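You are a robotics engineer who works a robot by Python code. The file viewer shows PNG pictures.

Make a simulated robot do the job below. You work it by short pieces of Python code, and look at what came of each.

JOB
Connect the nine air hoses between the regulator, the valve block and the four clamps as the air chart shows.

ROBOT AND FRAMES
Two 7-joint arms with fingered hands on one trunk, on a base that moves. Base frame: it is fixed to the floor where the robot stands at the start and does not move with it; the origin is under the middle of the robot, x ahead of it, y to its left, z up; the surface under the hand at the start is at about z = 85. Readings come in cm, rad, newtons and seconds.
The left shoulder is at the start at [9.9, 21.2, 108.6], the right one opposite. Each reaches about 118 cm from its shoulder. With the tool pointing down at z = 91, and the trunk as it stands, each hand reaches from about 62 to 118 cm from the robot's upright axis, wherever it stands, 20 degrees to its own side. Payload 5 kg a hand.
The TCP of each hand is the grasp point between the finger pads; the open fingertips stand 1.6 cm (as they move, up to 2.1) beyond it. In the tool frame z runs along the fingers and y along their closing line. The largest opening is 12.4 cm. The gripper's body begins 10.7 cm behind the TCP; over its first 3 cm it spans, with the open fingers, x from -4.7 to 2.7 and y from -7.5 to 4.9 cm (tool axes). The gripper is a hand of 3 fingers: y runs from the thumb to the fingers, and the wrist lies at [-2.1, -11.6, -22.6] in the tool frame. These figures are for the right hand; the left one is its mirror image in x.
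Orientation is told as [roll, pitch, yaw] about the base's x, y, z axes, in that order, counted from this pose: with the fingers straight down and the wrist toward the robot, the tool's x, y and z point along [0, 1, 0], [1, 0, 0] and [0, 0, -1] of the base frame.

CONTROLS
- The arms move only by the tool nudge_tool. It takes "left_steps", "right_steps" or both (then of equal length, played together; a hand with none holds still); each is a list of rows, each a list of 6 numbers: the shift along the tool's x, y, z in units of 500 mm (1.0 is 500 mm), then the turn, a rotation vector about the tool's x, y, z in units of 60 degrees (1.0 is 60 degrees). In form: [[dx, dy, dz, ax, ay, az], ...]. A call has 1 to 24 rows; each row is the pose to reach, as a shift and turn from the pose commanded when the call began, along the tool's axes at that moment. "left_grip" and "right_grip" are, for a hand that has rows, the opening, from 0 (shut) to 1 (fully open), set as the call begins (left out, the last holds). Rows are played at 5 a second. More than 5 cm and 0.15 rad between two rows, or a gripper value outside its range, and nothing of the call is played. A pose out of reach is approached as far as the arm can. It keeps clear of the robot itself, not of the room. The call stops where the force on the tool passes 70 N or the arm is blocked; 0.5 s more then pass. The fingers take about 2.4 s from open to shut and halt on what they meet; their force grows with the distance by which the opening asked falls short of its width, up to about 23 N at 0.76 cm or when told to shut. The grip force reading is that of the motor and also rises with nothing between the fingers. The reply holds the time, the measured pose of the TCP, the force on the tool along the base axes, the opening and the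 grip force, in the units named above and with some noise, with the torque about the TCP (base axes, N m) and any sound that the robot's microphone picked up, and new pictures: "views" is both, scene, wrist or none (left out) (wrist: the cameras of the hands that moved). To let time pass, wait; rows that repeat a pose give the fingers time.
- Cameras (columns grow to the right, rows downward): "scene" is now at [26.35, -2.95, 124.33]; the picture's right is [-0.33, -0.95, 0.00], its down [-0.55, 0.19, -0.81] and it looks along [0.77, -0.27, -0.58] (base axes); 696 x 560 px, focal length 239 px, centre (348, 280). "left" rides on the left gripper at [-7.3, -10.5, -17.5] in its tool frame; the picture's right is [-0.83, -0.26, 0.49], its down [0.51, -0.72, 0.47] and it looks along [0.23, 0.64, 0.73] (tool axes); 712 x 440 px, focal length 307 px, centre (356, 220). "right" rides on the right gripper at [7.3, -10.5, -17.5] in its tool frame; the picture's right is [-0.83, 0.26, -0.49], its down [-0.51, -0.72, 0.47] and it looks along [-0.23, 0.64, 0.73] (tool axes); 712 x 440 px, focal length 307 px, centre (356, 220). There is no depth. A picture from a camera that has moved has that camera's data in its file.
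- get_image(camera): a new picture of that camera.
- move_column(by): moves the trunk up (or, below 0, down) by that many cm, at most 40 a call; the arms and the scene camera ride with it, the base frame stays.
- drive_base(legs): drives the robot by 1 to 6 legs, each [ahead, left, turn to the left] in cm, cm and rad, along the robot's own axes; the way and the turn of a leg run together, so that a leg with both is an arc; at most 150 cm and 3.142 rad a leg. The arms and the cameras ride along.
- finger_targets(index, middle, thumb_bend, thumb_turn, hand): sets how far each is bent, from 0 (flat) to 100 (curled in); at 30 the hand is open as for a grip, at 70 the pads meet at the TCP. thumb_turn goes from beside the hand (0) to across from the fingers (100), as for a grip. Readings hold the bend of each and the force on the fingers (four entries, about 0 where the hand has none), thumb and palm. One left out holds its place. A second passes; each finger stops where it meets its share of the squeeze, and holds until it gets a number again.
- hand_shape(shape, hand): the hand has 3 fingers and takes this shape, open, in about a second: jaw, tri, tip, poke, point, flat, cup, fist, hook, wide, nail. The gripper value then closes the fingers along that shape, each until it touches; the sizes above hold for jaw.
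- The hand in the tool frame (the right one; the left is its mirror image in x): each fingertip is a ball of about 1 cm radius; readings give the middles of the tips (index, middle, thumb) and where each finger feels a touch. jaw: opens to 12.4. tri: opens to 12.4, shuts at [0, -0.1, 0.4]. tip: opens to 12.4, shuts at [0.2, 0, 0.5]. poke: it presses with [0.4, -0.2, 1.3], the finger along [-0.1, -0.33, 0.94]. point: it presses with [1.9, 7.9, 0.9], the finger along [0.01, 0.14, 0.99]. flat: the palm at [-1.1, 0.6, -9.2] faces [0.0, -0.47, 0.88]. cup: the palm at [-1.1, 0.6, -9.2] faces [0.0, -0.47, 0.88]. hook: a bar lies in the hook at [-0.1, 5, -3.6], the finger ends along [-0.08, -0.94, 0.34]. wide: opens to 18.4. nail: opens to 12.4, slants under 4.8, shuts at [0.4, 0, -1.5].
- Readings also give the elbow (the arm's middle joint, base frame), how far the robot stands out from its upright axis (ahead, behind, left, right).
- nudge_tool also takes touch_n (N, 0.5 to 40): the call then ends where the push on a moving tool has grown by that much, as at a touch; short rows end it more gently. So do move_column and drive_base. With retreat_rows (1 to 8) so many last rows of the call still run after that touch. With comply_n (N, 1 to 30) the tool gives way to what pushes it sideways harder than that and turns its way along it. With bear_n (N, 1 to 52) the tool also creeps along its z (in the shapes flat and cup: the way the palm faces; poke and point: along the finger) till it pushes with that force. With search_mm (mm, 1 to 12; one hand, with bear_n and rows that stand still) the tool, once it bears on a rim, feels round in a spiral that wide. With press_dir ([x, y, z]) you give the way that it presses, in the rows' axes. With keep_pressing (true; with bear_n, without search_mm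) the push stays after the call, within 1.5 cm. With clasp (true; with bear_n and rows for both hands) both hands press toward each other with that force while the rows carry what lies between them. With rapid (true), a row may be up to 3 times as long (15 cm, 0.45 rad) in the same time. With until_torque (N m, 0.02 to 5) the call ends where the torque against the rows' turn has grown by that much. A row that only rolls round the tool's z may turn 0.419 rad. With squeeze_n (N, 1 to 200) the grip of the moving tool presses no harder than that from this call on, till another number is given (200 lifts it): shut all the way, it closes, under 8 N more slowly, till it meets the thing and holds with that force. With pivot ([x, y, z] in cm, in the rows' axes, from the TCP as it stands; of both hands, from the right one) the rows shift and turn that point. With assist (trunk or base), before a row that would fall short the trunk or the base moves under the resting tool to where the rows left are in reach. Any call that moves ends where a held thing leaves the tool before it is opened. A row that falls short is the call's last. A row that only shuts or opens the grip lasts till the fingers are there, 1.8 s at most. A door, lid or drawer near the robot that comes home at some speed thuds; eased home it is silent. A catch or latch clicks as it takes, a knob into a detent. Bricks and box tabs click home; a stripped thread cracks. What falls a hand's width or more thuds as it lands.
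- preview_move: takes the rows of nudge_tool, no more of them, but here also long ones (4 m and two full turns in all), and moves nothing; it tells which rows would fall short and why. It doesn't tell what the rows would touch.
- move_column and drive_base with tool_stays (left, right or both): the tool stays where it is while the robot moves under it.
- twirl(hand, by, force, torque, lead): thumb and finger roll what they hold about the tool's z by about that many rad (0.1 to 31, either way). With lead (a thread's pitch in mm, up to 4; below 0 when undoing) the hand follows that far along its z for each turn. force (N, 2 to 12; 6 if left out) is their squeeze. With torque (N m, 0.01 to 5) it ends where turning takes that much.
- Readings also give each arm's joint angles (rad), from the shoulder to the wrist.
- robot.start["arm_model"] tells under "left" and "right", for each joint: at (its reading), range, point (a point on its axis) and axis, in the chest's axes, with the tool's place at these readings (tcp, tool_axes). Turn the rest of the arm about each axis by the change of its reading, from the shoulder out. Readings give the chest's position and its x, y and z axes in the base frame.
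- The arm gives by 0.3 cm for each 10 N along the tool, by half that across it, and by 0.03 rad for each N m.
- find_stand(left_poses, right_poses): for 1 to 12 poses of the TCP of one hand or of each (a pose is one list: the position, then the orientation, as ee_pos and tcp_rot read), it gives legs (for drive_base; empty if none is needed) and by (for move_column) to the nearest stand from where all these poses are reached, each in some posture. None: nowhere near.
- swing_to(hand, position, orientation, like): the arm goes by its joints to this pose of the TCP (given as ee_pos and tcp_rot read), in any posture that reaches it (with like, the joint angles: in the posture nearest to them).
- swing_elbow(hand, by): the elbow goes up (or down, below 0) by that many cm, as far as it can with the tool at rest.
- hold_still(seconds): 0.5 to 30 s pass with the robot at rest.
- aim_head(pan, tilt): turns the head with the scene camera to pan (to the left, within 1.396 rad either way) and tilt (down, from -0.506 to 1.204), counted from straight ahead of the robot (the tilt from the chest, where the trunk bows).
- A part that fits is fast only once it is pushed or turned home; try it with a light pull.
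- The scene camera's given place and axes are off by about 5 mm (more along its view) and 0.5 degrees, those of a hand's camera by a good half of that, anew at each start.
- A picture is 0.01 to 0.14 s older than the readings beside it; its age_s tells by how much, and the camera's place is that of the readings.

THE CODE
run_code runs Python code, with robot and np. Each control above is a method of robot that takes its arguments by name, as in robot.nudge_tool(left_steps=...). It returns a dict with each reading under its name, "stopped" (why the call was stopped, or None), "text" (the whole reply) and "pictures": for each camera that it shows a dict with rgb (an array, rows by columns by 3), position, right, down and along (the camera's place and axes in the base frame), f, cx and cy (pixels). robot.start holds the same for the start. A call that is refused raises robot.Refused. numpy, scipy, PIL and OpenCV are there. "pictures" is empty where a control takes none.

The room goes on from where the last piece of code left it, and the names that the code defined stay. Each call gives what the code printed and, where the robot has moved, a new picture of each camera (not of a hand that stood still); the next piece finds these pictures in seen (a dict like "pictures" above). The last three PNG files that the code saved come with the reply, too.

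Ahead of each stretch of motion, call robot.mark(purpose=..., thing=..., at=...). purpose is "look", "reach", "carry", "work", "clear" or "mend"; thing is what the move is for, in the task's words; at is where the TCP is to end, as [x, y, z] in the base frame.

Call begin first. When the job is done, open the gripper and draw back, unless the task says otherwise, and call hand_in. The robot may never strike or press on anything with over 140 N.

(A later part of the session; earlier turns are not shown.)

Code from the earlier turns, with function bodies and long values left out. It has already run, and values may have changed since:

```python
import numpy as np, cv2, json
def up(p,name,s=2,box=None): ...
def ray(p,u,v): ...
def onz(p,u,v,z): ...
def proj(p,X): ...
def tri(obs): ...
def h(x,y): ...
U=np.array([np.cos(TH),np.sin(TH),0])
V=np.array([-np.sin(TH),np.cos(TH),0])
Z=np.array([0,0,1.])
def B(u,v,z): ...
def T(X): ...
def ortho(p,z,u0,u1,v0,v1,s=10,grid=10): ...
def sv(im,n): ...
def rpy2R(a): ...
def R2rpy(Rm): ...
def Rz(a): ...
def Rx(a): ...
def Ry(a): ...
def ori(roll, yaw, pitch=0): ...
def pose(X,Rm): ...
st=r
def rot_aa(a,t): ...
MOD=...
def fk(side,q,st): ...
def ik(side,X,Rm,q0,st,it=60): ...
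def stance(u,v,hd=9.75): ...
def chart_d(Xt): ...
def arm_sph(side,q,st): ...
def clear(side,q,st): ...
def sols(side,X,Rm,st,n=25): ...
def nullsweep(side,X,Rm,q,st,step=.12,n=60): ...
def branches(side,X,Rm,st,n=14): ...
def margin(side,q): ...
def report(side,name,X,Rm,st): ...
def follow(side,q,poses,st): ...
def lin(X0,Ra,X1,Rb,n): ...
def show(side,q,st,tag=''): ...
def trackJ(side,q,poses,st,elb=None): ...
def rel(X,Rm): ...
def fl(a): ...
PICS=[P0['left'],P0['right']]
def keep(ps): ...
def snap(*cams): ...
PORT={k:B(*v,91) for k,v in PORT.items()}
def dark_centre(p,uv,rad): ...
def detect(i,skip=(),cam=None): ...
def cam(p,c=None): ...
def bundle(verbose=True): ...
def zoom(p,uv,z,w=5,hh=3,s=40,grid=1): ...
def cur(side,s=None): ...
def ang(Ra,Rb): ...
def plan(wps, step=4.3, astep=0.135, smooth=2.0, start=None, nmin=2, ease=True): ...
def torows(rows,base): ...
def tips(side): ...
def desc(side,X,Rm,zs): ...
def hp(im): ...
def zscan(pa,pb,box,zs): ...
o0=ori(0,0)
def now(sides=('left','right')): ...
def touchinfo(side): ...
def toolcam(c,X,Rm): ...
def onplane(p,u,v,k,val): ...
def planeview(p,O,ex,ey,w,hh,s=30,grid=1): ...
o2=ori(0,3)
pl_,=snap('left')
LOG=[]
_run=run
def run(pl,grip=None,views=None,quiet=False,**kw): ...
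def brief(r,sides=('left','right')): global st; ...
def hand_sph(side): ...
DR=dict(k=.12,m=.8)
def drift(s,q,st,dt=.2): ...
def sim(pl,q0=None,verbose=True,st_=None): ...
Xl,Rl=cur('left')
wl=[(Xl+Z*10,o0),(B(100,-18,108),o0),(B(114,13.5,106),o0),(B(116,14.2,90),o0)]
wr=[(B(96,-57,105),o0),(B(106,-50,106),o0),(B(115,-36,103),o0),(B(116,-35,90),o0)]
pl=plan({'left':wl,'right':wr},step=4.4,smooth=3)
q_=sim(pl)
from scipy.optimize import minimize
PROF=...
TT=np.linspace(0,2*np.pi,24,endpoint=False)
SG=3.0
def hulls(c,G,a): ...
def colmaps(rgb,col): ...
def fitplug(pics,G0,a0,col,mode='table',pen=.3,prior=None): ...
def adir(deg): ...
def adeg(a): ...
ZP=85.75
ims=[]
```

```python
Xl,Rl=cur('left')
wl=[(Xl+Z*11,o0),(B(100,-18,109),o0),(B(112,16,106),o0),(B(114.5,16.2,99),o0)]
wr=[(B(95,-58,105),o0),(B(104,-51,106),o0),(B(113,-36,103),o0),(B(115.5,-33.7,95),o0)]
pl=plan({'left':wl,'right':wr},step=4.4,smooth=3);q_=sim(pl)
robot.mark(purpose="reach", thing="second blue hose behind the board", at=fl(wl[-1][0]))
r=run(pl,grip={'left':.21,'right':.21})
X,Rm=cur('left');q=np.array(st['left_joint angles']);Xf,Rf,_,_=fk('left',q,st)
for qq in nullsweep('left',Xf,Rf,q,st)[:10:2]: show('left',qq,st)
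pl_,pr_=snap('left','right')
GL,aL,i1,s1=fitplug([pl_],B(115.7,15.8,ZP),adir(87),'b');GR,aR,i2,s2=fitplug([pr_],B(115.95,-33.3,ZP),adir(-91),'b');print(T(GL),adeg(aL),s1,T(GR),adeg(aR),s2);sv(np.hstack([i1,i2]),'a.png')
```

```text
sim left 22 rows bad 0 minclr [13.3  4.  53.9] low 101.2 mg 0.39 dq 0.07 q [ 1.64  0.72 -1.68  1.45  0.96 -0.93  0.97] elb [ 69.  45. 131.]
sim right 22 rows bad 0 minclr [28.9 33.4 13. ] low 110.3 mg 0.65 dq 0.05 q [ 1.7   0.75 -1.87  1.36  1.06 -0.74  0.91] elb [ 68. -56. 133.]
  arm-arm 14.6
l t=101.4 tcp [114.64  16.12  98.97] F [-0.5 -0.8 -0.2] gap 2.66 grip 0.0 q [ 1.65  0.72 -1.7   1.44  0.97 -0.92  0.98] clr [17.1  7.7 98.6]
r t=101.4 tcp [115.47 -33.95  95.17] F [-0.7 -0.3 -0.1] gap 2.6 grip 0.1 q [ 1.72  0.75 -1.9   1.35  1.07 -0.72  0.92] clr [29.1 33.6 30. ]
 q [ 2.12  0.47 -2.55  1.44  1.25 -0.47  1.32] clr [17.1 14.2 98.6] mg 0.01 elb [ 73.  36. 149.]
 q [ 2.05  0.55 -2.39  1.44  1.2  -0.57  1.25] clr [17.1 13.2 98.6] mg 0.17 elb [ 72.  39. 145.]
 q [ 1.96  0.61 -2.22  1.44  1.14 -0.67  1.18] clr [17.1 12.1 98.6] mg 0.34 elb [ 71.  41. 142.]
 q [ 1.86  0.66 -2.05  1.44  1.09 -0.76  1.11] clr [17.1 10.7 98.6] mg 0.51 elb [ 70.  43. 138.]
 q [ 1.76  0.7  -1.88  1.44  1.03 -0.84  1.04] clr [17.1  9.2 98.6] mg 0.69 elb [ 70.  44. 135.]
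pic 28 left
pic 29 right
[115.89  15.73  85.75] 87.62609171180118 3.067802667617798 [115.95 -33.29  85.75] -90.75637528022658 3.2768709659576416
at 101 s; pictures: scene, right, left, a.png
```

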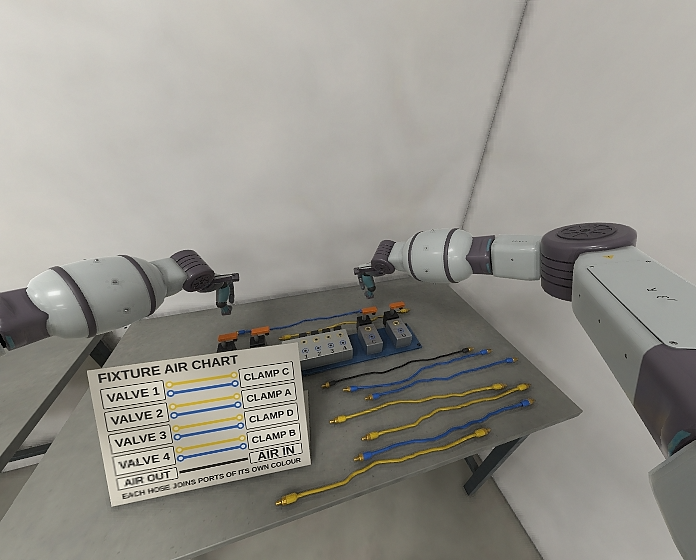

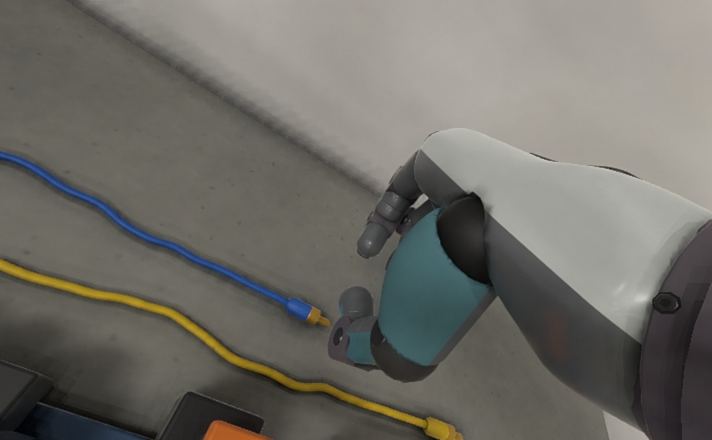

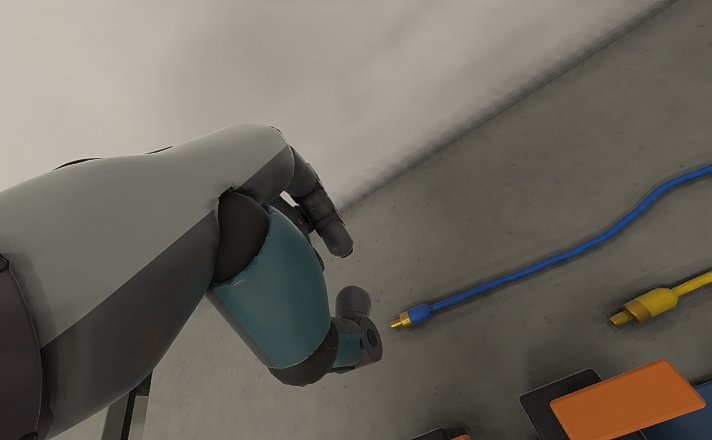

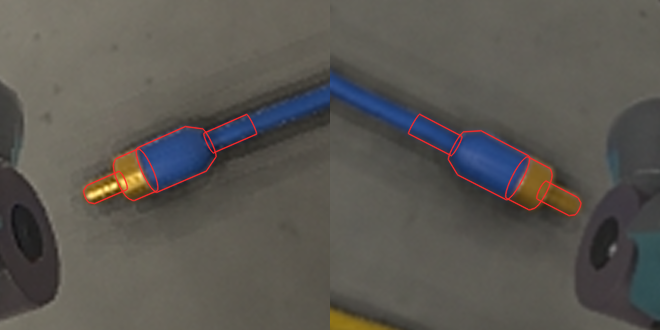

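```python
PC={'right':np.array([.42,-.15,-1.55]),'left':np.array([-.42,-.18,-1.55])}   # midpoint of the two fingertips
def tcp_for(side,G,Rm): return G-Rm@PC[side]
oL=ori(0,adeg(aL)-90);oR=ori(0,adeg(aR)+90)
XL=tcp_for('left',np.r_[GL[:2],86.3],oL);XR=tcp_for('right',np.r_[GR[:2],86.3],oR)
robot.mark(purpose="reach", thing="second blue hose behind the board", at=fl(XL))
r=robot.swing_elbow(hand='left',by=13);brief(r,['left'])
pl=plan({'left':[(XL+Z*5,oL),(XL+Z*1.2,oL)],'right':[(XR+Z*5,oR),(XR+Z*1.2,oR)]},step=2.6,smooth=2)
for s,X,o in(('left',XL,oL),('right',XR,oR)): pl[s]+=[(X+Z*dz,o) for dz in(.6,.25,.05)]
sim(pl);r=run(pl)
r=run({s:[cur(s)]*5 for s in('left','right')},grip={'left':0,'right':0},bear_n=3,squeeze_n=5);tips('left');tips('right')
```

```text
l t=103.2 tcp [114.77  16.24  99.03] F [ 0.1 -0.9  0. ] gap 2.66 grip 0.2 q [ 2.03  0.57 -2.35  1.44  1.18 -0.59  1.22] clr [17.3 13.1 98.8]
sim left 11 rows bad 0 minclr [16.3  3.6 98.8] low 100.1 mg 0.22 dq 0.04 q [ 1.77  0.51 -2.28  1.23  1.04 -0.49  1.23] elb [ 74.  37. 134.]
sim right 11 rows bad 0 minclr [29.1 31.5 30. ] low 100.1 mg 0.66 dq 0.03 q [ 1.57  0.67 -1.9   1.21  0.99 -0.62  0.98] elb [ 69. -53. 127.]
  arm-arm 31.2
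l t=105.8 tcp [116.    16.14  84.63] F [-0.2 -0.1 -0.2] gap 2.66 grip 0.1 q [ 1.7   0.55 -2.14  1.23  0.99 -0.55  1.18] clr [16.8  2.3 99. ]
r t=105.8 tcp [115.95 -33.5   84.7 ] F [-0.3  0.1  0.7] gap 2.6 grip 0.1 q [ 1.58  0.67 -1.92  1.21  0.99 -0.62  1.  ] clr [30.7 31.2 33.2]
  > ['left_mean force: [0.41, 0.49, 3.04]', 'left_touch: [[-0.46, 0.49, -1.41], -, [-0.32, -0.92, -1.43]]', 'right_mean force: [-0.09, 0.3, 3.57]', 'right_touch: [[0.53, 0.49, -1.29], -, [0.35, -1.04, -1.24]]']
l t=108.3 tcp [116.01  16.16  84.46] F [-0.4 -0.1  3.4] gap 0.92 grip 4.7 q [ 1.7   0.55 -2.14  1.23  0.99 -0.55  1.18] clr [16.8  2.2 99.1]
r t=108.3 tcp [115.95 -33.5   84.65] F [ 0.9 -0.3  2.9] gap 0.78 grip 4.5 q [ 1.58  0.67 -1.91  1.21  0.99 -0.62  0.99] clr [30.7 31.2 33.3]
left tips [-0.57  1.2  -1.51] [-0.35 -1.68 -1.7 ] world [117.19  15.56  85.97] [114.32  15.87  86.16] ff [4.8, 0.1, 0.1, 0.1, 5.0, 0.0]
right tips [ 0.59  1.19 -1.4 ] [ 0.31 -1.82 -1.77] world [117.16 -32.93  86.05] [114.14 -33.15  86.43] ff [5.2, 0.0, 0.0, 0.0, 5.1, 0.0]
at 108 s; pictures: scene, right, left
```

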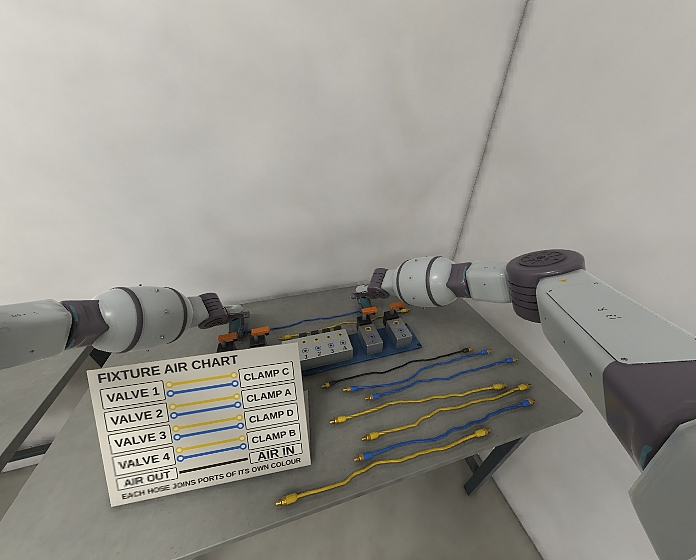

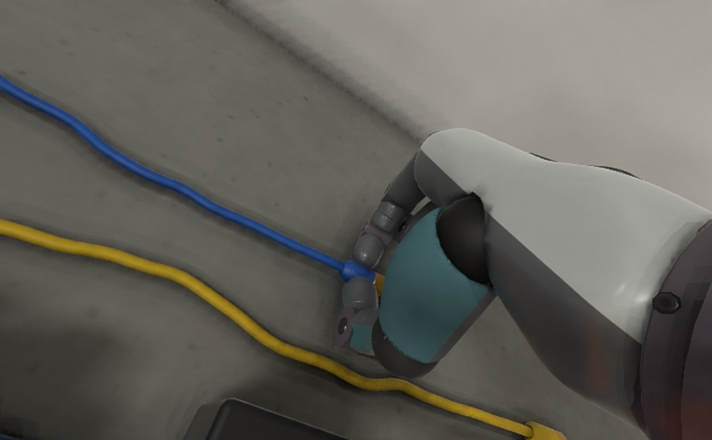

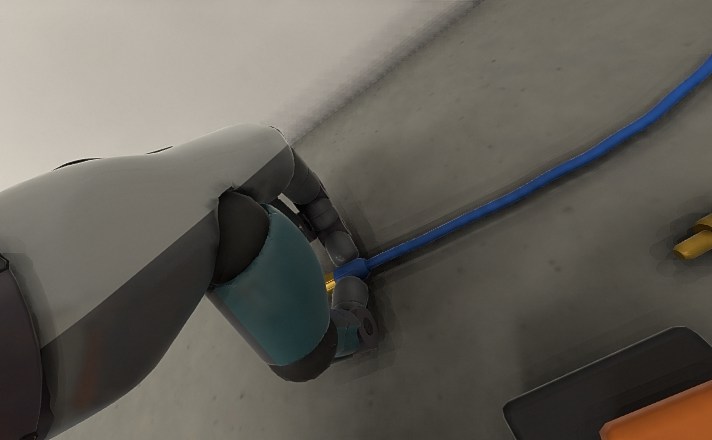

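```python
s_=seen['scene'];sv(ortho(s_,85.6,58,100,-82,8,14,5),'a.png')
wl=[(B(116,15.8,88),oL),(B(115,15,106),o0),(B(106,-12,108),o0),(B(83,-13,106),o0),(B(79.6,-12.6,88),o0)]
wr=[(B(116,-33.2,88),oR),(B(115,-33,106),o0),(B(106,-60,108),o0),(B(84,-61,106),o0),(B(81.3,-61.6,88),o0)]
pl=plan({'left':wl,'right':wr},step=4.2,smooth=4);q_=sim(pl)
sim(plan({'left':[(B(79.6,-12.6,84.9),o0)],'right':[(B(81.3,-61.6,84.9),o0)]},step=.5,start={s:pl[s][-1] for s in pl}),q_)
```

```text
sim left 26 rows bad 0 minclr [ 2.9  2.7 69.6] low 100.3 mg 0.35 dq 0.10 q [ 1.73  0.3  -2.15  2.09  0.59 -1.37  2.12] elb [ 77.  27. 132.]
sim right 26 rows bad 0 minclr [28.6 31.2 12.3] low 100.5 mg 0.50 dq 0.10 q [ 1.69  1.57 -2.07  1.89  0.86 -0.46  0.77] elb [ 34. -74. 134.]
  arm-arm 29.0
sim left 9 rows bad 0 minclr [ 2.4  5.1 69.9] low 100.2 mg 0.41 dq 0.01 q [ 1.66  0.3  -2.15  2.05  0.54 -1.37  2.11] elb [ 77.  27. 129.]
sim right 9 rows bad 0 minclr [47.2 54.5 12.4] low 100.2 mg 0.50 dq 0.02 q [ 1.61  1.53 -2.06  1.85  0.76 -0.41  0.88] elb [ 35. -74. 134.]
  arm-arm 30.0
at 108 s; pictures: a.png
```

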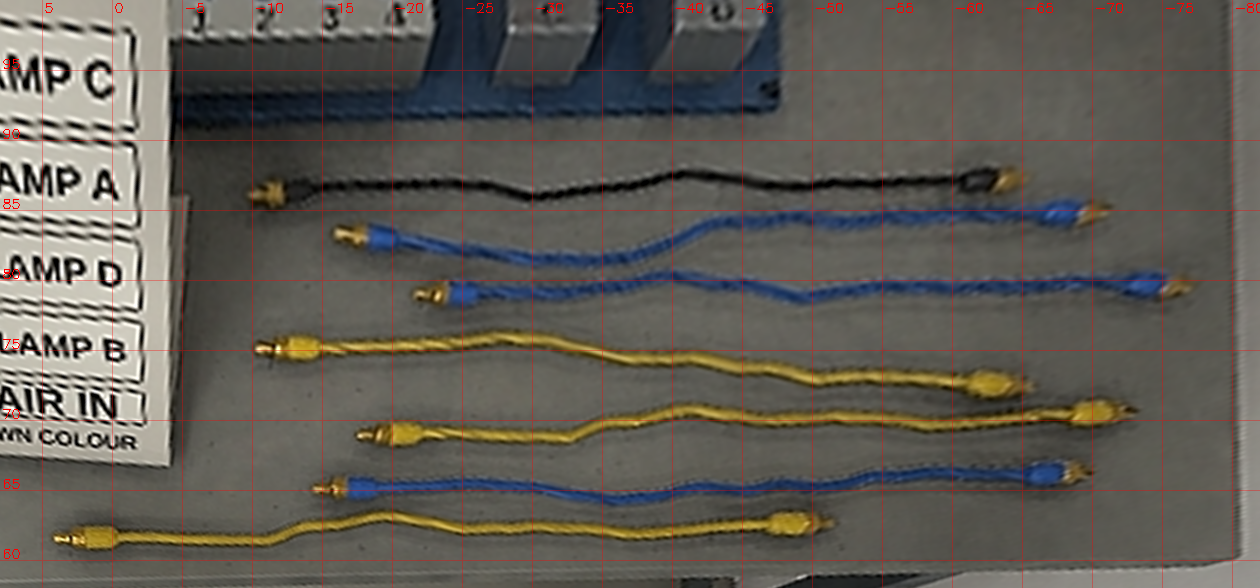

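```python
wl=[(B(116,15.8,88),oL),(B(115,15,106),o0),(B(106,-17,108),o0),(B(83,-18.3,106),o0),(B(79.4,-18,88),o0)]
wr=[(B(116,-33.2,88),oR),(B(115,-33,106),o0),(B(106,-65,108),o0),(B(81,-66.6,106),o0),(B(76.6,-67.3,88),o0)]
pl=plan({'left':wl,'right':wr},step=4.4,smooth=4)
# gentle lift-off first
lo={s:[(cur(s)[0]+Z*dz,cur(s)[1]) for dz in(.6,1.4)] for s in pl}
pl=plan({'left':wl,'right':wr},step=4.4,smooth=3,start={s:lo[s][-1] for s in lo});pl={s:lo[s]+pl[s] for s in pl};q_=sim(pl)
robot.mark(purpose="carry", thing="second blue hose behind the board", at=fl(B(79.4,-18,85)))
r=run(pl,grip={'left':0,'right':0},squeeze_n=8)
s_,=snap('scene');sv(ortho(s_,85.6,58,100,-82,8,14,5),'a.png')
```

```text
sim left 28 rows bad 0 minclr [ 7.9  2.7 64.3] low 100.4 mg 0.43 dq 0.10 q [ 1.73  0.17 -2.14  2.02  0.65 -1.38  2.15] elb [ 78.  21. 132.]
sim right 28 rows bad 0 minclr [28.6 31.3 12.3] low 100.6 mg 0.46 dq 0.10 q [ 1.72  1.69 -2.1   1.86  1.05 -0.4   0.5 ] elb [ 28. -74. 134.]
  arm-arm 29.0
  > ['left_touch: [[-0.51, 0.52, -1.3], -, [-0.45, -0.88, -1.34]]', 'right_touch: [[0.5, 0.52, -1.2], -, [0.41, -0.9, -1.37]]']
l t=116.4 tcp [ 79.3  -17.75  87.81] F [-0.5 -0.8 -0.5] gap 0.64 grip 7.9 q [ 1.65  0.22 -2.06  2.02  0.61 -1.44  2.07] clr [ 7.8  5.4 64.6]
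r t=116.4 tcp [ 76.75 -67.15  88.2 ] F [ 0.   0.1 -0.5] gap 0.7 grip 8.5 q [ 1.72  1.69 -2.11  1.86  1.04 -0.41  0.51] clr [53.6 58.9 12.4]
at 116 s; pictures: scene, right, left, a.png
```

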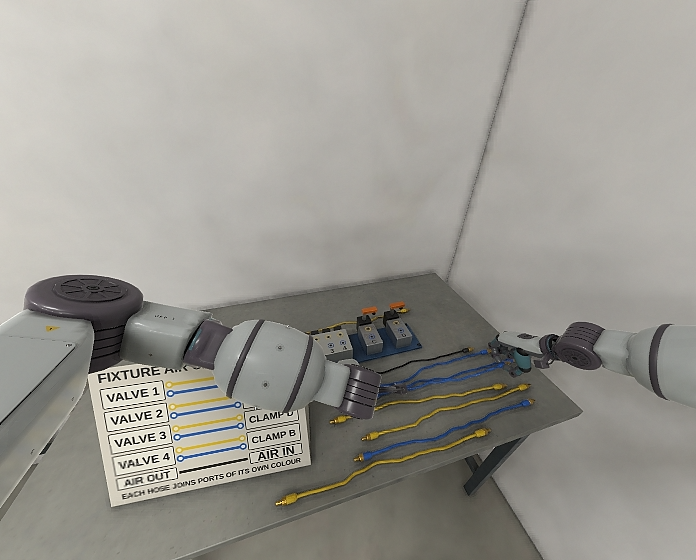

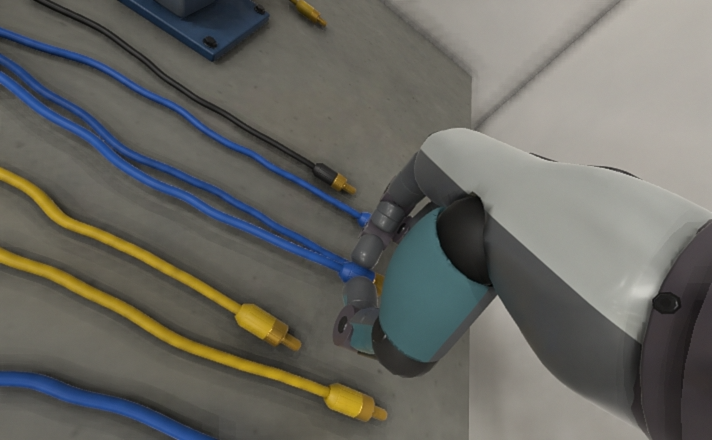

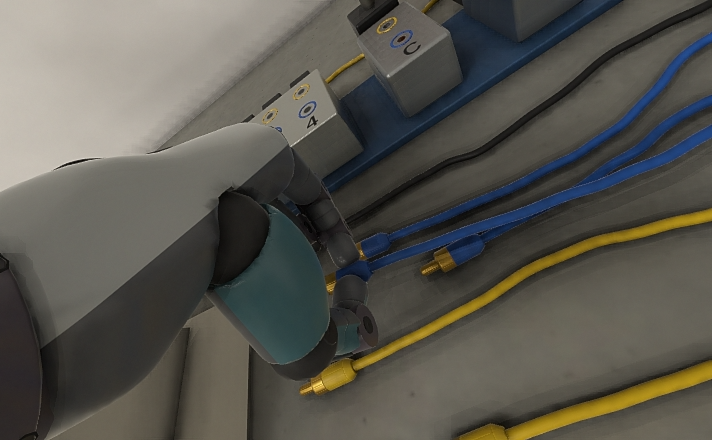

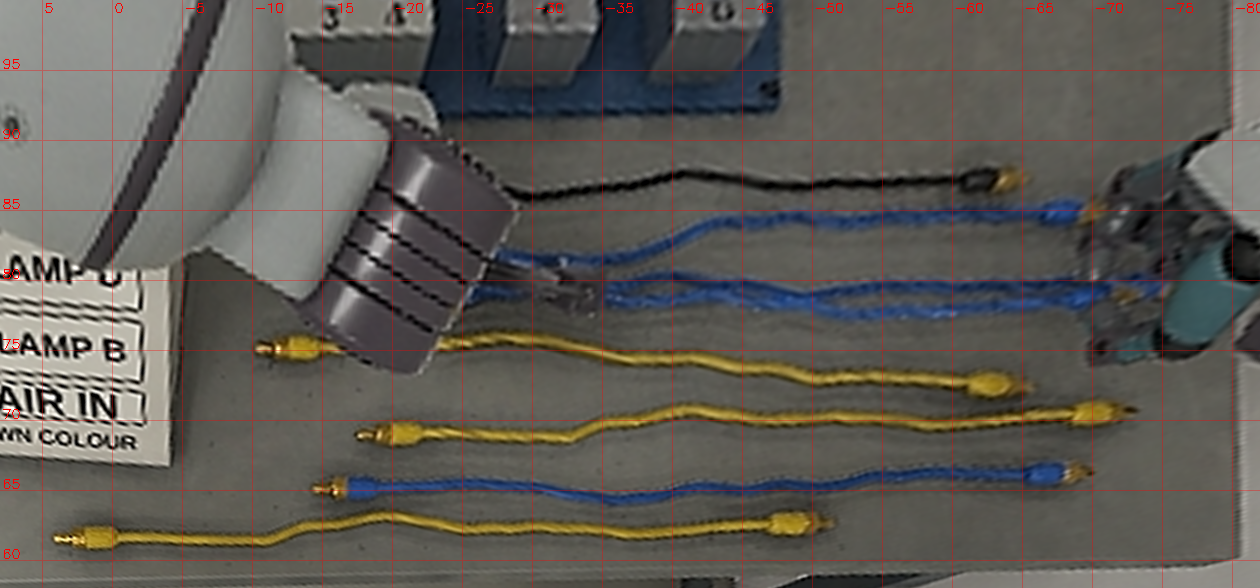

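```python
r=run({'left':desc('left',B(78.6,-17.6,0),o0,[86.8,86.1,85.7,85.45,85.3]),'right':desc('right',B(76.4,-67.3,0),o0,[87,86,85.5,85.15,84.95])},touch_n=3)
Xl,Rl=cur('left');Xr,Rr_=cur('right')
robot.mark(purpose="clear", thing="second blue hose behind the board", at=fl(Xl+Z*10))
r=run({'left':[(Xl,Rl)],'right':[(Xr,Rr_)]},grip={'left':.21,'right':.21},quiet=True)
oP=ori(0,3,15)
wl=[(Xl+Z*10,o0),(B(100,-16,108),o0),(B(108,-1,104),oP),(B(109.6,-.8,96),oP)]
wr=[(Xr+Z*10,o0),(B(100,-60,106),o0),(B(110,-51,102),o0),(B(111.8,-50.2,94),ori(0,3))]
pl=plan({'left':wl,'right':wr},step=4.2,smooth=3);q_=sim(pl)
robot.mark(purpose="reach", thing="yellow hose behind the board", at=fl(wl[-1][0]))
r=run(pl)
pl_,pr_=snap('left','right')
GL,aL,i1,s1=fitplug([pl_],B(109,-1.2,ZP),adir(93),'y');GR,aR,i2,s2=fitplug([pr_],B(111.5,-49.9,ZP),adir(-86),'y');print(T(GL),adeg(aL),s1,T(GR),adeg(aR),s2);sv(np.hstack([i1,i2]),'a.png')
X,Rm=cur('left');q=np.array(st['left_joint angles']);Xf,Rf,_,_=fk('left',q,st)
for qq in nullsweep('left',Xf,Rf,q,st)[:10:2]: show('left',qq,st)
print('valve back-left corner',T(onz(cam(PICS[5]),*h(201,495),91.3)))
```

```text
> ['left_touch: [[-0.56, 0.52, -1.23], -, [-0.44, -0.87, -1.37]]', 'right_touch: [[0.52, 0.49, -1.15], -, [0.3, -0.89, -1.28]]']
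l t=118.3 tcp [ 78.73 -17.76  85.36] F [-0.2 -1.1  0.7] gap 0.64 grip 8.3 q [ 1.61  0.21 -2.08  2.    0.57 -1.43  2.09] clr [ 7.7  4.8 64.7]
r t=118.3 tcp [ 76.47 -67.42  84.97] F [-0.   0.4 -0.7] gap 0.7 grip 7.8 q [ 1.69  1.64 -2.15  1.82  0.95 -0.33  0.6 ] clr [53.7 58.6 12.3]
sim left 18 rows bad 0 minclr [ 6.9  5.1 64.7] low 101.4 mg 0.43 dq 0.11 q [ 1.73  0.43 -1.85  1.34  1.24 -1.08  1.11] elb [ 76.  33. 133.]
sim right 18 rows bad 0 minclr [40.1 45.8 12.3] low 101.0 mg 0.43 dq 0.08 q [ 1.67  0.97 -1.85  1.32  1.29 -0.6   0.5 ] elb [ 60. -64. 132.]
  arm-arm 25.9
l t=124.2 tcp [109.7   -0.73  95.82] F [-0.1 -0.7  0. ] gap 2.72 grip 0.1 q [ 1.74  0.42 -1.87  1.34  1.26 -1.06  1.11] clr [19.1 10.5 81.4]
r t=124.2 tcp [111.64 -50.19  93.94] F [-0.4  0.5 -0.3] gap 2.65 grip 0.0 q [ 1.67  0.97 -1.85  1.32  1.28 -0.6   0.52] clr [40.  45.7 22.7]
pic 30 left
pic 31 right
[108.88  -1.26  85.75] 92.56534291716076 3.033695697784424 [111.38 -49.98  85.75] -86.4044220434141 3.0102930068969727
 q [ 2.09  0.17 -2.55  1.34  1.8  -0.61  1.13] clr [19.1 15.5 81.4] mg 0.01 elb [ 77.  22. 148.]
 q [ 2.03  0.24 -2.42  1.34  1.66 -0.71  1.16] clr [19.1 14.9 81.4] mg 0.15 elb [ 77.  25. 146.]
 q [ 1.96  0.31 -2.27  1.34  1.53 -0.82  1.16] clr [19.1 13.8 81.4] mg 0.29 elb [ 77.  28. 143.]
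 q [ 1.88  0.36 -2.12  1.34  1.42 -0.92  1.15] clr [19.1 12.5 81.4] mg 0.45 elb [ 77.  30. 139.]
 q [ 1.79  0.4  -1.96  1.34  1.31 -1.02  1.12] clr [19.1 11.2 81.4] mg 0.61 elb [ 76.  32. 136.]
valve back-left corner [102.13   0.13  91.3 ]
at 124 s; pictures: scene, right, left, a.png
```

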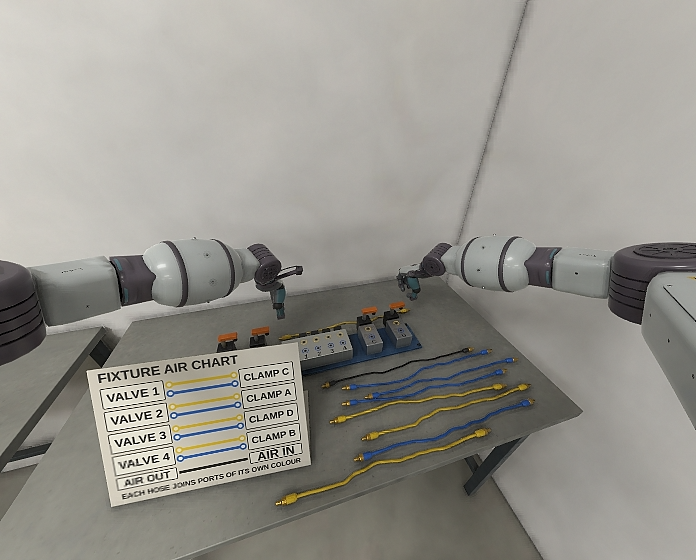

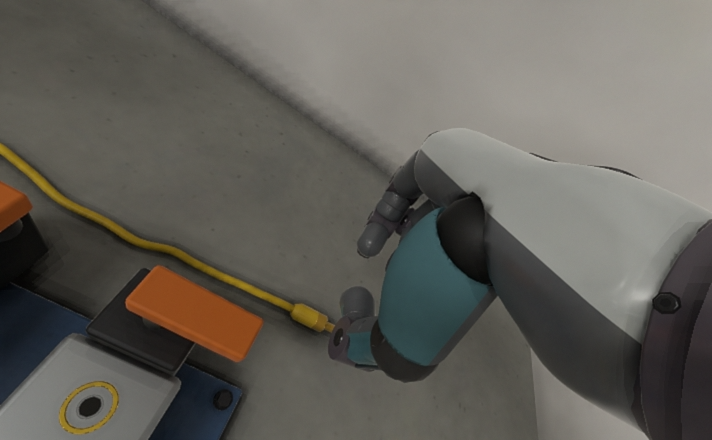

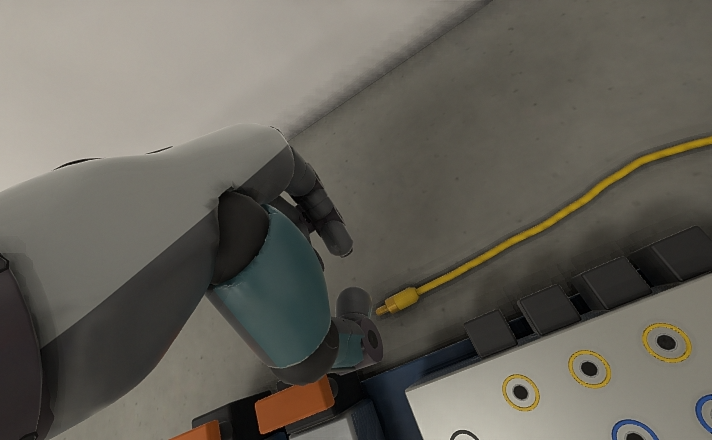

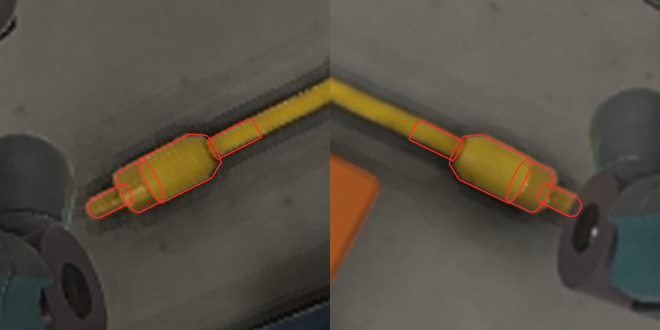

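```python
oR=ori(0,adeg(aR)+90);XR=tcp_for('right',np.r_[GR[:2],86.3],oR)
robot.mark(purpose="reach", thing="yellow hose behind the board", at=fl(XR))
r=robot.swing_elbow(hand='left',by=11);brief(r,['left'])
def lp(du,z,pit): o=ori(0,3,pit);return (tcp_for('left',np.r_[(GL+U*du)[:2],z],o),o)
pl=plan({'left':[lp(.5,88.3,15)],'right':[(XR+Z*1.5,oR)]},step=2.4,smooth=2);sim(pl);r=run(pl,quiet=True)
L_=[lp(.3,87.5,15),lp(.3,87.0,15),lp(.5,86.85,15),lp(1.2,86.8,13),lp(2.1,86.65,9),lp(3,86.5,5),lp(3.7,86.35,1),lp(3.8,86.25,0)]
R_=[(XR+Z*dz,oR) for dz in(1,.6,.4,.3,.2,.1,.05,0)]
r=run({'left':L_,'right':R_},touch_n=5)
pl_,=snap('left');GL2,aL2,i1,s1=fitplug([pl_],GL+U*3.3,adir(93),'y',pen=.1);print(T(GL2),adeg(aL2),s1);sv(i1,'a.png');tips('left')
```

```text
l t=125.5 tcp [109.54  -0.84  95.89] F [-0.4 -0.6  0.6] gap 2.72 grip 0.1 q [ 2.    0.28 -2.34  1.34  1.59 -0.77  1.16] clr [19.1 14.3 81.4]
sim left 6 rows bad 0 minclr [16.8  8.  81.4] low 104.2 mg 0.21 dq 0.03 q [ 1.86  0.25 -2.35  1.27  1.48 -0.71  1.23] elb [ 78.  25. 138.]
sim right 6 rows bad 0 minclr [40.2 44.9 22.8] low 101.6 mg 0.70 dq 0.03 q [ 1.57  0.92 -1.86  1.23  1.28 -0.49  0.5 ] elb [ 62. -62. 129.]
  arm-arm 31.1
l t=129.9 tcp [112.7   -0.74  84.88] F [-0.2  0.   0.3] gap 2.71 grip 0.0 q [ 1.7   0.34 -2.13  1.31  0.88 -0.79  1.52] clr [14.7  3.1 81.2]
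r t=129.9 tcp [111.79 -50.58  84.93] F [-1.   0.8 -0.5] gap 2.65 grip 0.1 q [ 1.54  0.9  -1.86  1.2   1.27 -0.47  0.5 ] clr [41.5 44.7 24.8]
pic 32 left
[112.15  -2.32  85.75] 79.58307589384837 3.0826785564422607
left tips [-0.41  2.27 -1.52] [-0.36 -2.41 -1.58] world [115.    -1.04  86.39] [110.32  -1.21  86.47] ff [0.0, 0.0, 0.0, 0.0, 0.0, 0.1]
at 130 s; pictures: scene, right, left, a.png
```

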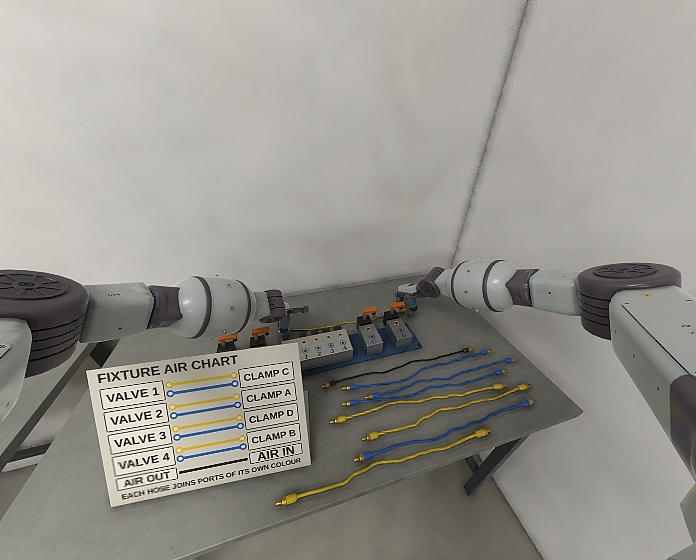

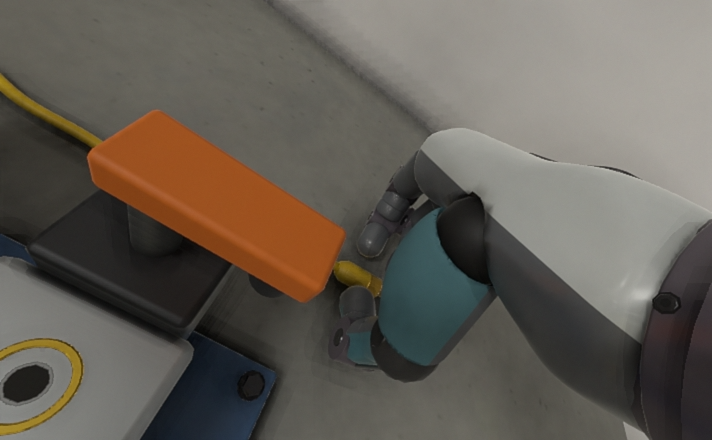

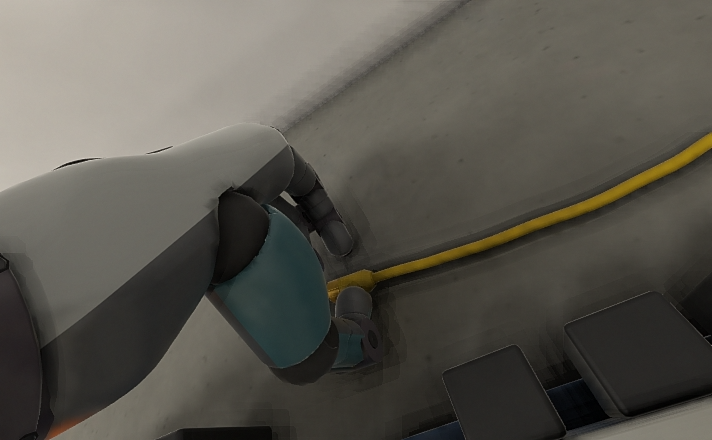

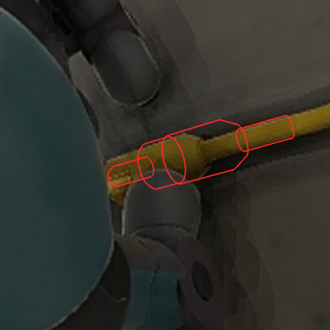

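```python
oL=ori(0,-5);XL=tcp_for('left',B(112.3,-1.15,86.2),oL)
r=run(plan({'left':[(XL,oL)],'right':[(XR-Z*.05,oR)]},step=1,smooth=1),quiet=True)
r=run({s:[cur(s)]*5 for s in('left','right')},grip={'left':0,'right':0},bear_n=3,squeeze_n=5);tips('left');tips('right')
lo={s:[(cur(s)[0]+Z*dz+U*dz*.3,cur(s)[1]) for dz in(.6,1.4)] for s in('left','right')}
oe=ori(0,-8)
wl=[(B(113.5,-1.6,106),o0),(B(103,-16,108),o0),(B(76,-17,106),oe),(B(71.8,-12.8,88),oe)]
wr=[(B(113.5,-49.8,106),o0),(B(103,-64,108),o0),(B(69,-64.5,106),oe),(B(63,-61,88),oe)]
pl=plan({'left':wl,'right':wr},step=4.4,smooth=3,start={s:lo[s][-1] for s in lo});pl={s:lo[s]+pl[s] for s in pl};q_=sim(pl)
sim(plan({'left':[(B(71.8,-12.8,84.9),oe)],'right':[(B(63,-61,84.9),oe)]},step=.5,start={s:pl[s][-1] for s in pl}),q_)
```

```text
> ['left_mean force: [0.26, 0.22, 3.46]', 'left_touch: [[-0.52, 0.41, -1.34], -, [-0.42, -0.98, -1.3]]', 'right_mean force: [0.88, -0.05, 2.87]', 'right_touch: [[0.82, 0.54, -1.1], -, [0.29, -1.0, -1.46]]']
l t=133.9 tcp [112.54  -0.68  84.78] F [ 0.9 -1.2  1.1] gap 0.67 grip 4.9 q [ 1.7   0.36 -2.13  1.31  0.87 -0.69  1.41] clr [14.7  2.7 82.8]
r t=133.9 tcp [111.37 -50.24  84.47] F [ 0.1 -0.5  4.2] gap 0.86 grip 4.8 q [ 1.55  0.9  -1.89  1.2   1.28 -0.47  0.51] clr [41.3 44.5 24.9]
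left tips [-0.47  1.24 -1.42] [-0.26 -1.73 -1.58] world [113.73  -1.25  86.21] [110.78  -0.79  86.35] ff [5.3, 0.0, 0.0, 0.1, 4.6, 0.0]
right tips [ 0.64  1.24 -1.6 ] [ 0.33 -1.8  -1.61] world [112.57 -49.52  86.07] [109.55 -50.02  86.08] ff [6.6, 0.1, 0.1, 0.0, 4.3, 0.0]
sim left 26 rows bad 0 minclr [ 3.6  3.1 66.6] low 100.6 mg 0.24 dq 0.09 q [ 1.73  0.27 -2.21  2.24  0.5  -1.41  2.16] elb [ 77.  26. 132.]
sim right 26 rows bad 0 minclr [40.3 44.5 12.4] low 100.4 mg 0.26 dq 0.13 q [ 1.89  2.   -2.31  2.2   0.61 -0.58  0.82] elb [ 13. -71. 132.]
  arm-arm 28.9
sim left 9 rows bad 0 minclr [ 3.5  8.9 71.2] low 100.2 mg 0.28 dq 0.01 q [ 1.65  0.27 -2.22  2.19  0.44 -1.41  2.14] elb [ 77.  26. 129.]
sim right 9 rows bad 0 minclr [49.4 57.2 15.2] low 1000000000.0 mg 0.15 dq 0.02 q [ 1.92  1.96 -2.41  2.15  0.5  -0.53  0.92] elb [ 15. -71. 131.]
  arm-arm 30.0
at 134 s; pictures: scene, right, left
```

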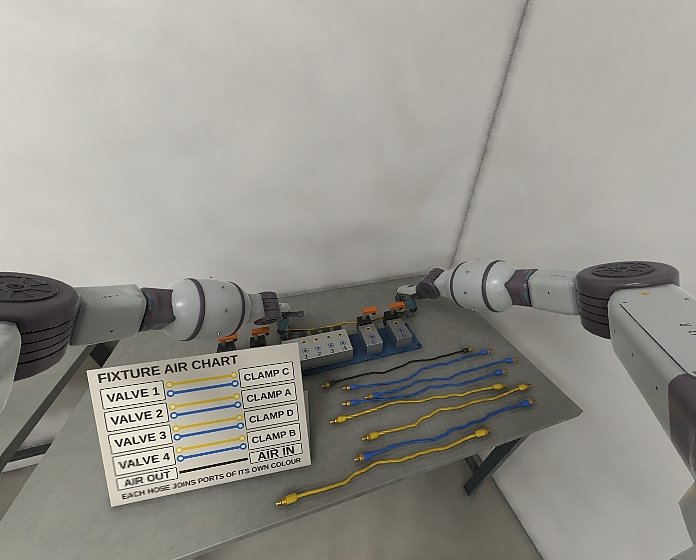

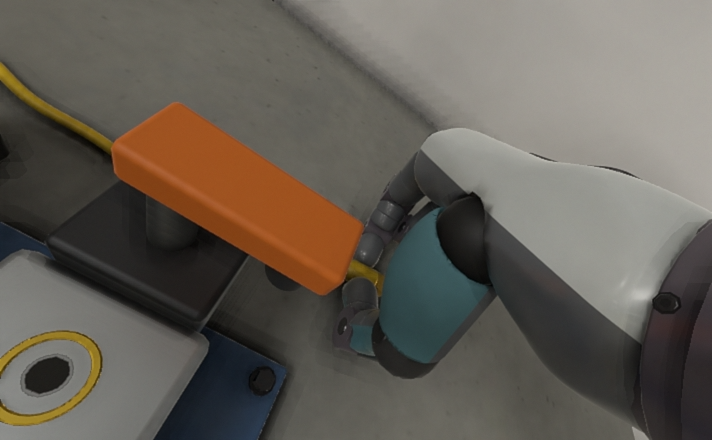

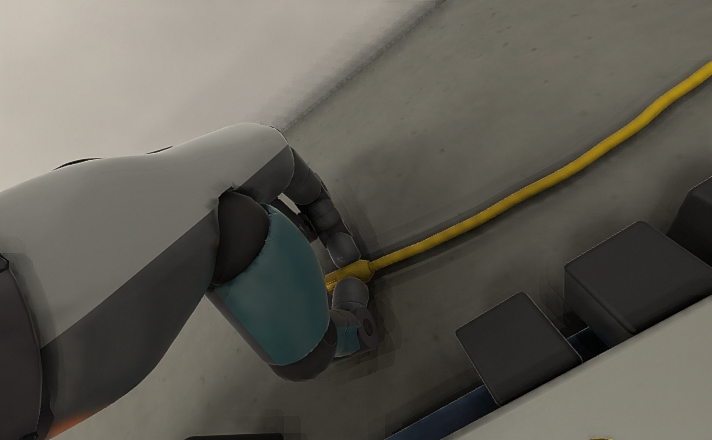

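```python
robot.mark(purpose="carry", thing="yellow hose behind the board", at=fl(B(71.8,-12.8,85)))
r=run(pl,grip={'left':0,'right':0},squeeze_n=8)
if not r['stopped']:
    r=run({'left':desc('left',B(71.6,-12.8,0),oe,[86.8,86,85.5,85.2,85.0]),'right':desc('right',B(63.1,-61.1,0),oe,[87,86,85.5,85.15,84.95])},touch_n=3)
```

```text
> ['left_touch: [[-0.43, 0.37, -1.1], -, [-0.39, -0.89, -1.34]]', 'right_touch: [[0.57, 0.44, -1.36], -, [0.23, -0.89, -1.26]]']
l t=141.5 tcp [ 71.71 -12.87  88.18] F [ 0.2 -0.3  0.8] gap 0.6 grip 7.9 q [ 1.79  0.22 -2.26  2.25  0.52 -1.39  2.22] clr [ 3.6 10.3 71.2]
r t=141.5 tcp [ 63.01 -60.83  88.08] F [ 0.1  0.2 -0.8] gap 0.69 grip 8.2 q [ 1.88  2.   -2.29  2.21  0.62 -0.58  0.82] clr [49.7 57.5 15.7]
STOPPED: stopped in row 4 (left hand): the force on the tool changed by as much as was asked; the commanded pose now lies on the row's line, as far along as the tool got
  > ['left_touch: [[-0.4, 0.4, -1.11], -, [-0.4, -0.86, -1.25]]', 'right_touch: [[0.44, 0.48, -1.23], -, [0.3, -0.86, -1.37]]']
l t=143.4 tcp [ 71.43 -12.81  85.38] F [-0.3  0.7  2. ] gap 0.61 grip 8.0 q [ 1.69  0.25 -2.25  2.21  0.45 -1.4   2.18] clr [ 3.6  9.3 71.2]
r t=143.4 tcp [ 63.03 -61.16  85.74] F [0.2 0.1 0.1] gap 0.74 grip 8.0 q [ 1.85  1.95 -2.35  2.16  0.5  -0.52  0.95] clr [49.6 57.4 14.9]
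at 144 s; pictures: scene, right, left
```

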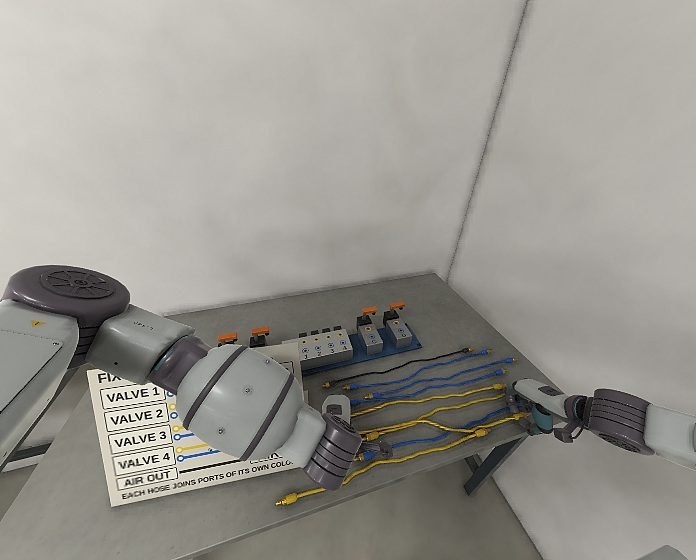

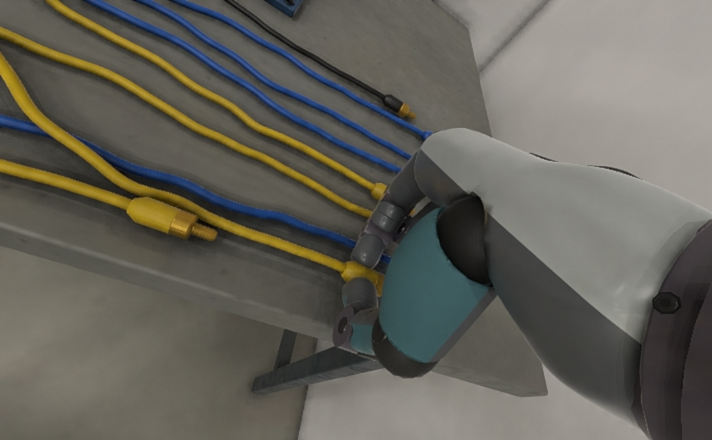

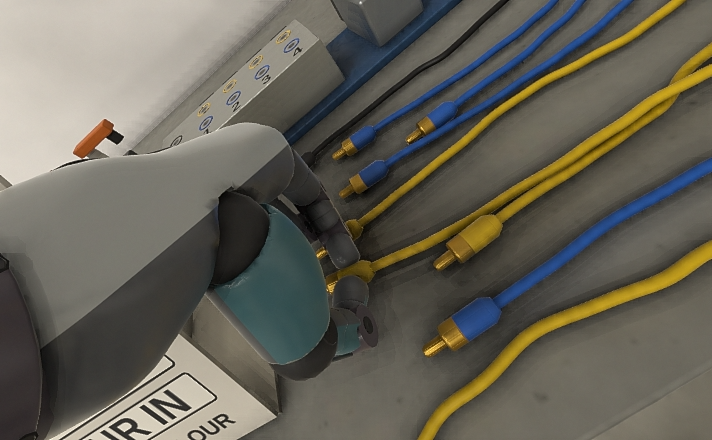

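```python
CT={s:toolcam(cam(seen[s]|{'side':s}),*cur(s)) for s in('left','right')}
def camat(side,X,Rm):
    c=dict(CT[side]);c.update(position=X+Rm@c['position'],right=Rm@c['right'],down=Rm@c['down'],along=Rm@c['along']);return c
K_={'IN':PORT['IN'],'b4':PORT['b4'],'bC':PORT['bC'],'bD':PORT['bD'],'way':B(84,-25,103),'L1':B(75,-13,86),'L2':B(65,-18,86),'R1':B(75,-65,86)}
Xl,Rl=cur('left')
for X,o in[(B(72,3,119),ori(0,-30)),(B(74,0,118),ori(0,-20)),(B(70,0,116),ori(0,-25,-10)),(B(74,2,118),ori(-15,-20)),(B(76,0,118),ori(0,-30,10))]:
    c=camat('left',X,o);print(T(c['position']),{k:(proj(c,v).round().astype(int).tolist(),int(np.linalg.norm(v-c['position']))) for k,v in K_.items()})
    sim(plan({'left':[(Xl+Z*12-V*3,Rl),(B(70,-12,116),ori(0,-15)),(X,o)]}))
```

```text
[ 59.46   1.78 136.29] {'IN': ([356, 238], 59), 'b4': ([413, 171], 61), 'bC': ([442, 130], 66), 'bD': ([471, 90], 72), 'way': ([471, 117], 49), 'L1': ([503, 259], 54), 'L2': ([591, 263], 54), 'R1': ([658, 24], 85)}
sim left 13 rows bad 4 minclr [ 3.8  9.7 68.9] low 101.7 mg 0.00 dq 0.20 q [ 2.23  0.99 -1.89  2.51  1.16 -1.1   1.2 ] elb [ 57.  54. 148.]
  arm-arm 28.4
[ 61.86  -3.38 135.29] {'IN': ([366, 237], 56), 'b4': ([437, 173], 58), 'bC': ([476, 132], 61), 'bD': ([517, 88], 67), 'way': ([508, 129], 44), 'L1': ([519, 286], 51), 'L2': ([619, 310], 51), 'R1': ([765, 31], 79)}
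sim left 13 rows bad 3 minclr [ 3.8  9.7 68.9] low 101.6 mg 0.00 dq 0.13 q [ 2.19  0.84 -1.88  2.51  1.09 -1.22  1.47] elb [ 63.  49. 149.]
  arm-arm 28.3
[ 55.03  -1.1  131.25] {'IN': ([358, 258], 58), 'b4': ([424, 196], 60), 'bC': ([458, 158], 64), 'bD': ([492, 119], 70), 'way': ([476, 141], 46), 'L1': ([507, 296], 50), 'L2': ([607, 311], 49), 'R1': ([707, 58], 80)}
sim left 13 rows bad 4 minclr [ 3.8  9.7 68.9] low 101.6 mg 0.00 dq 0.16 q [ 2.16  0.93 -1.97  2.51  0.74 -1.21  1.57] elb [ 60.  52. 147.]
  arm-arm 28.3
[ 63.48   3.06 136.6 ] {'IN': ([338, 242], 57), 'b4': ([414, 193], 60), 'bC': ([452, 164], 65), 'bD': ([491, 134], 71), 'way': ([492, 163], 48), 'L1': ([477, 307], 54), 'L2': ([559, 336], 54), 'R1': ([672, 132], 85)}
sim left 13 rows bad 4 minclr [ 3.8  9.7 68.9] low 101.7 mg 0.00 dq 0.18 q [ 2.12  1.06 -1.87  2.51  1.14 -0.97  1.37] elb [ 56.  56. 144.]
  arm-arm 28.5
[ 66.19  -2.8  136.81] {'IN': ([340, 231], 55), 'b4': ([400, 155], 57), 'bC': ([430, 108], 61), 'bD': ([461, 59], 66), 'way': ([469, 104], 44), 'L1': ([496, 252], 52), 'L2': ([584, 257], 53), 'R1': ([663, -14], 80)}
sim left 13 rows bad 0 minclr [ 3.8  9.7 68.9] low 101.6 mg 0.04 dq 0.24 q [ 2.19  0.82 -1.87  2.37  1.36 -1.14  1.09] elb [ 63.  49. 150.]
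  arm-arm 28.4
at 144 s; pictures: none, as the robot has not moved
```

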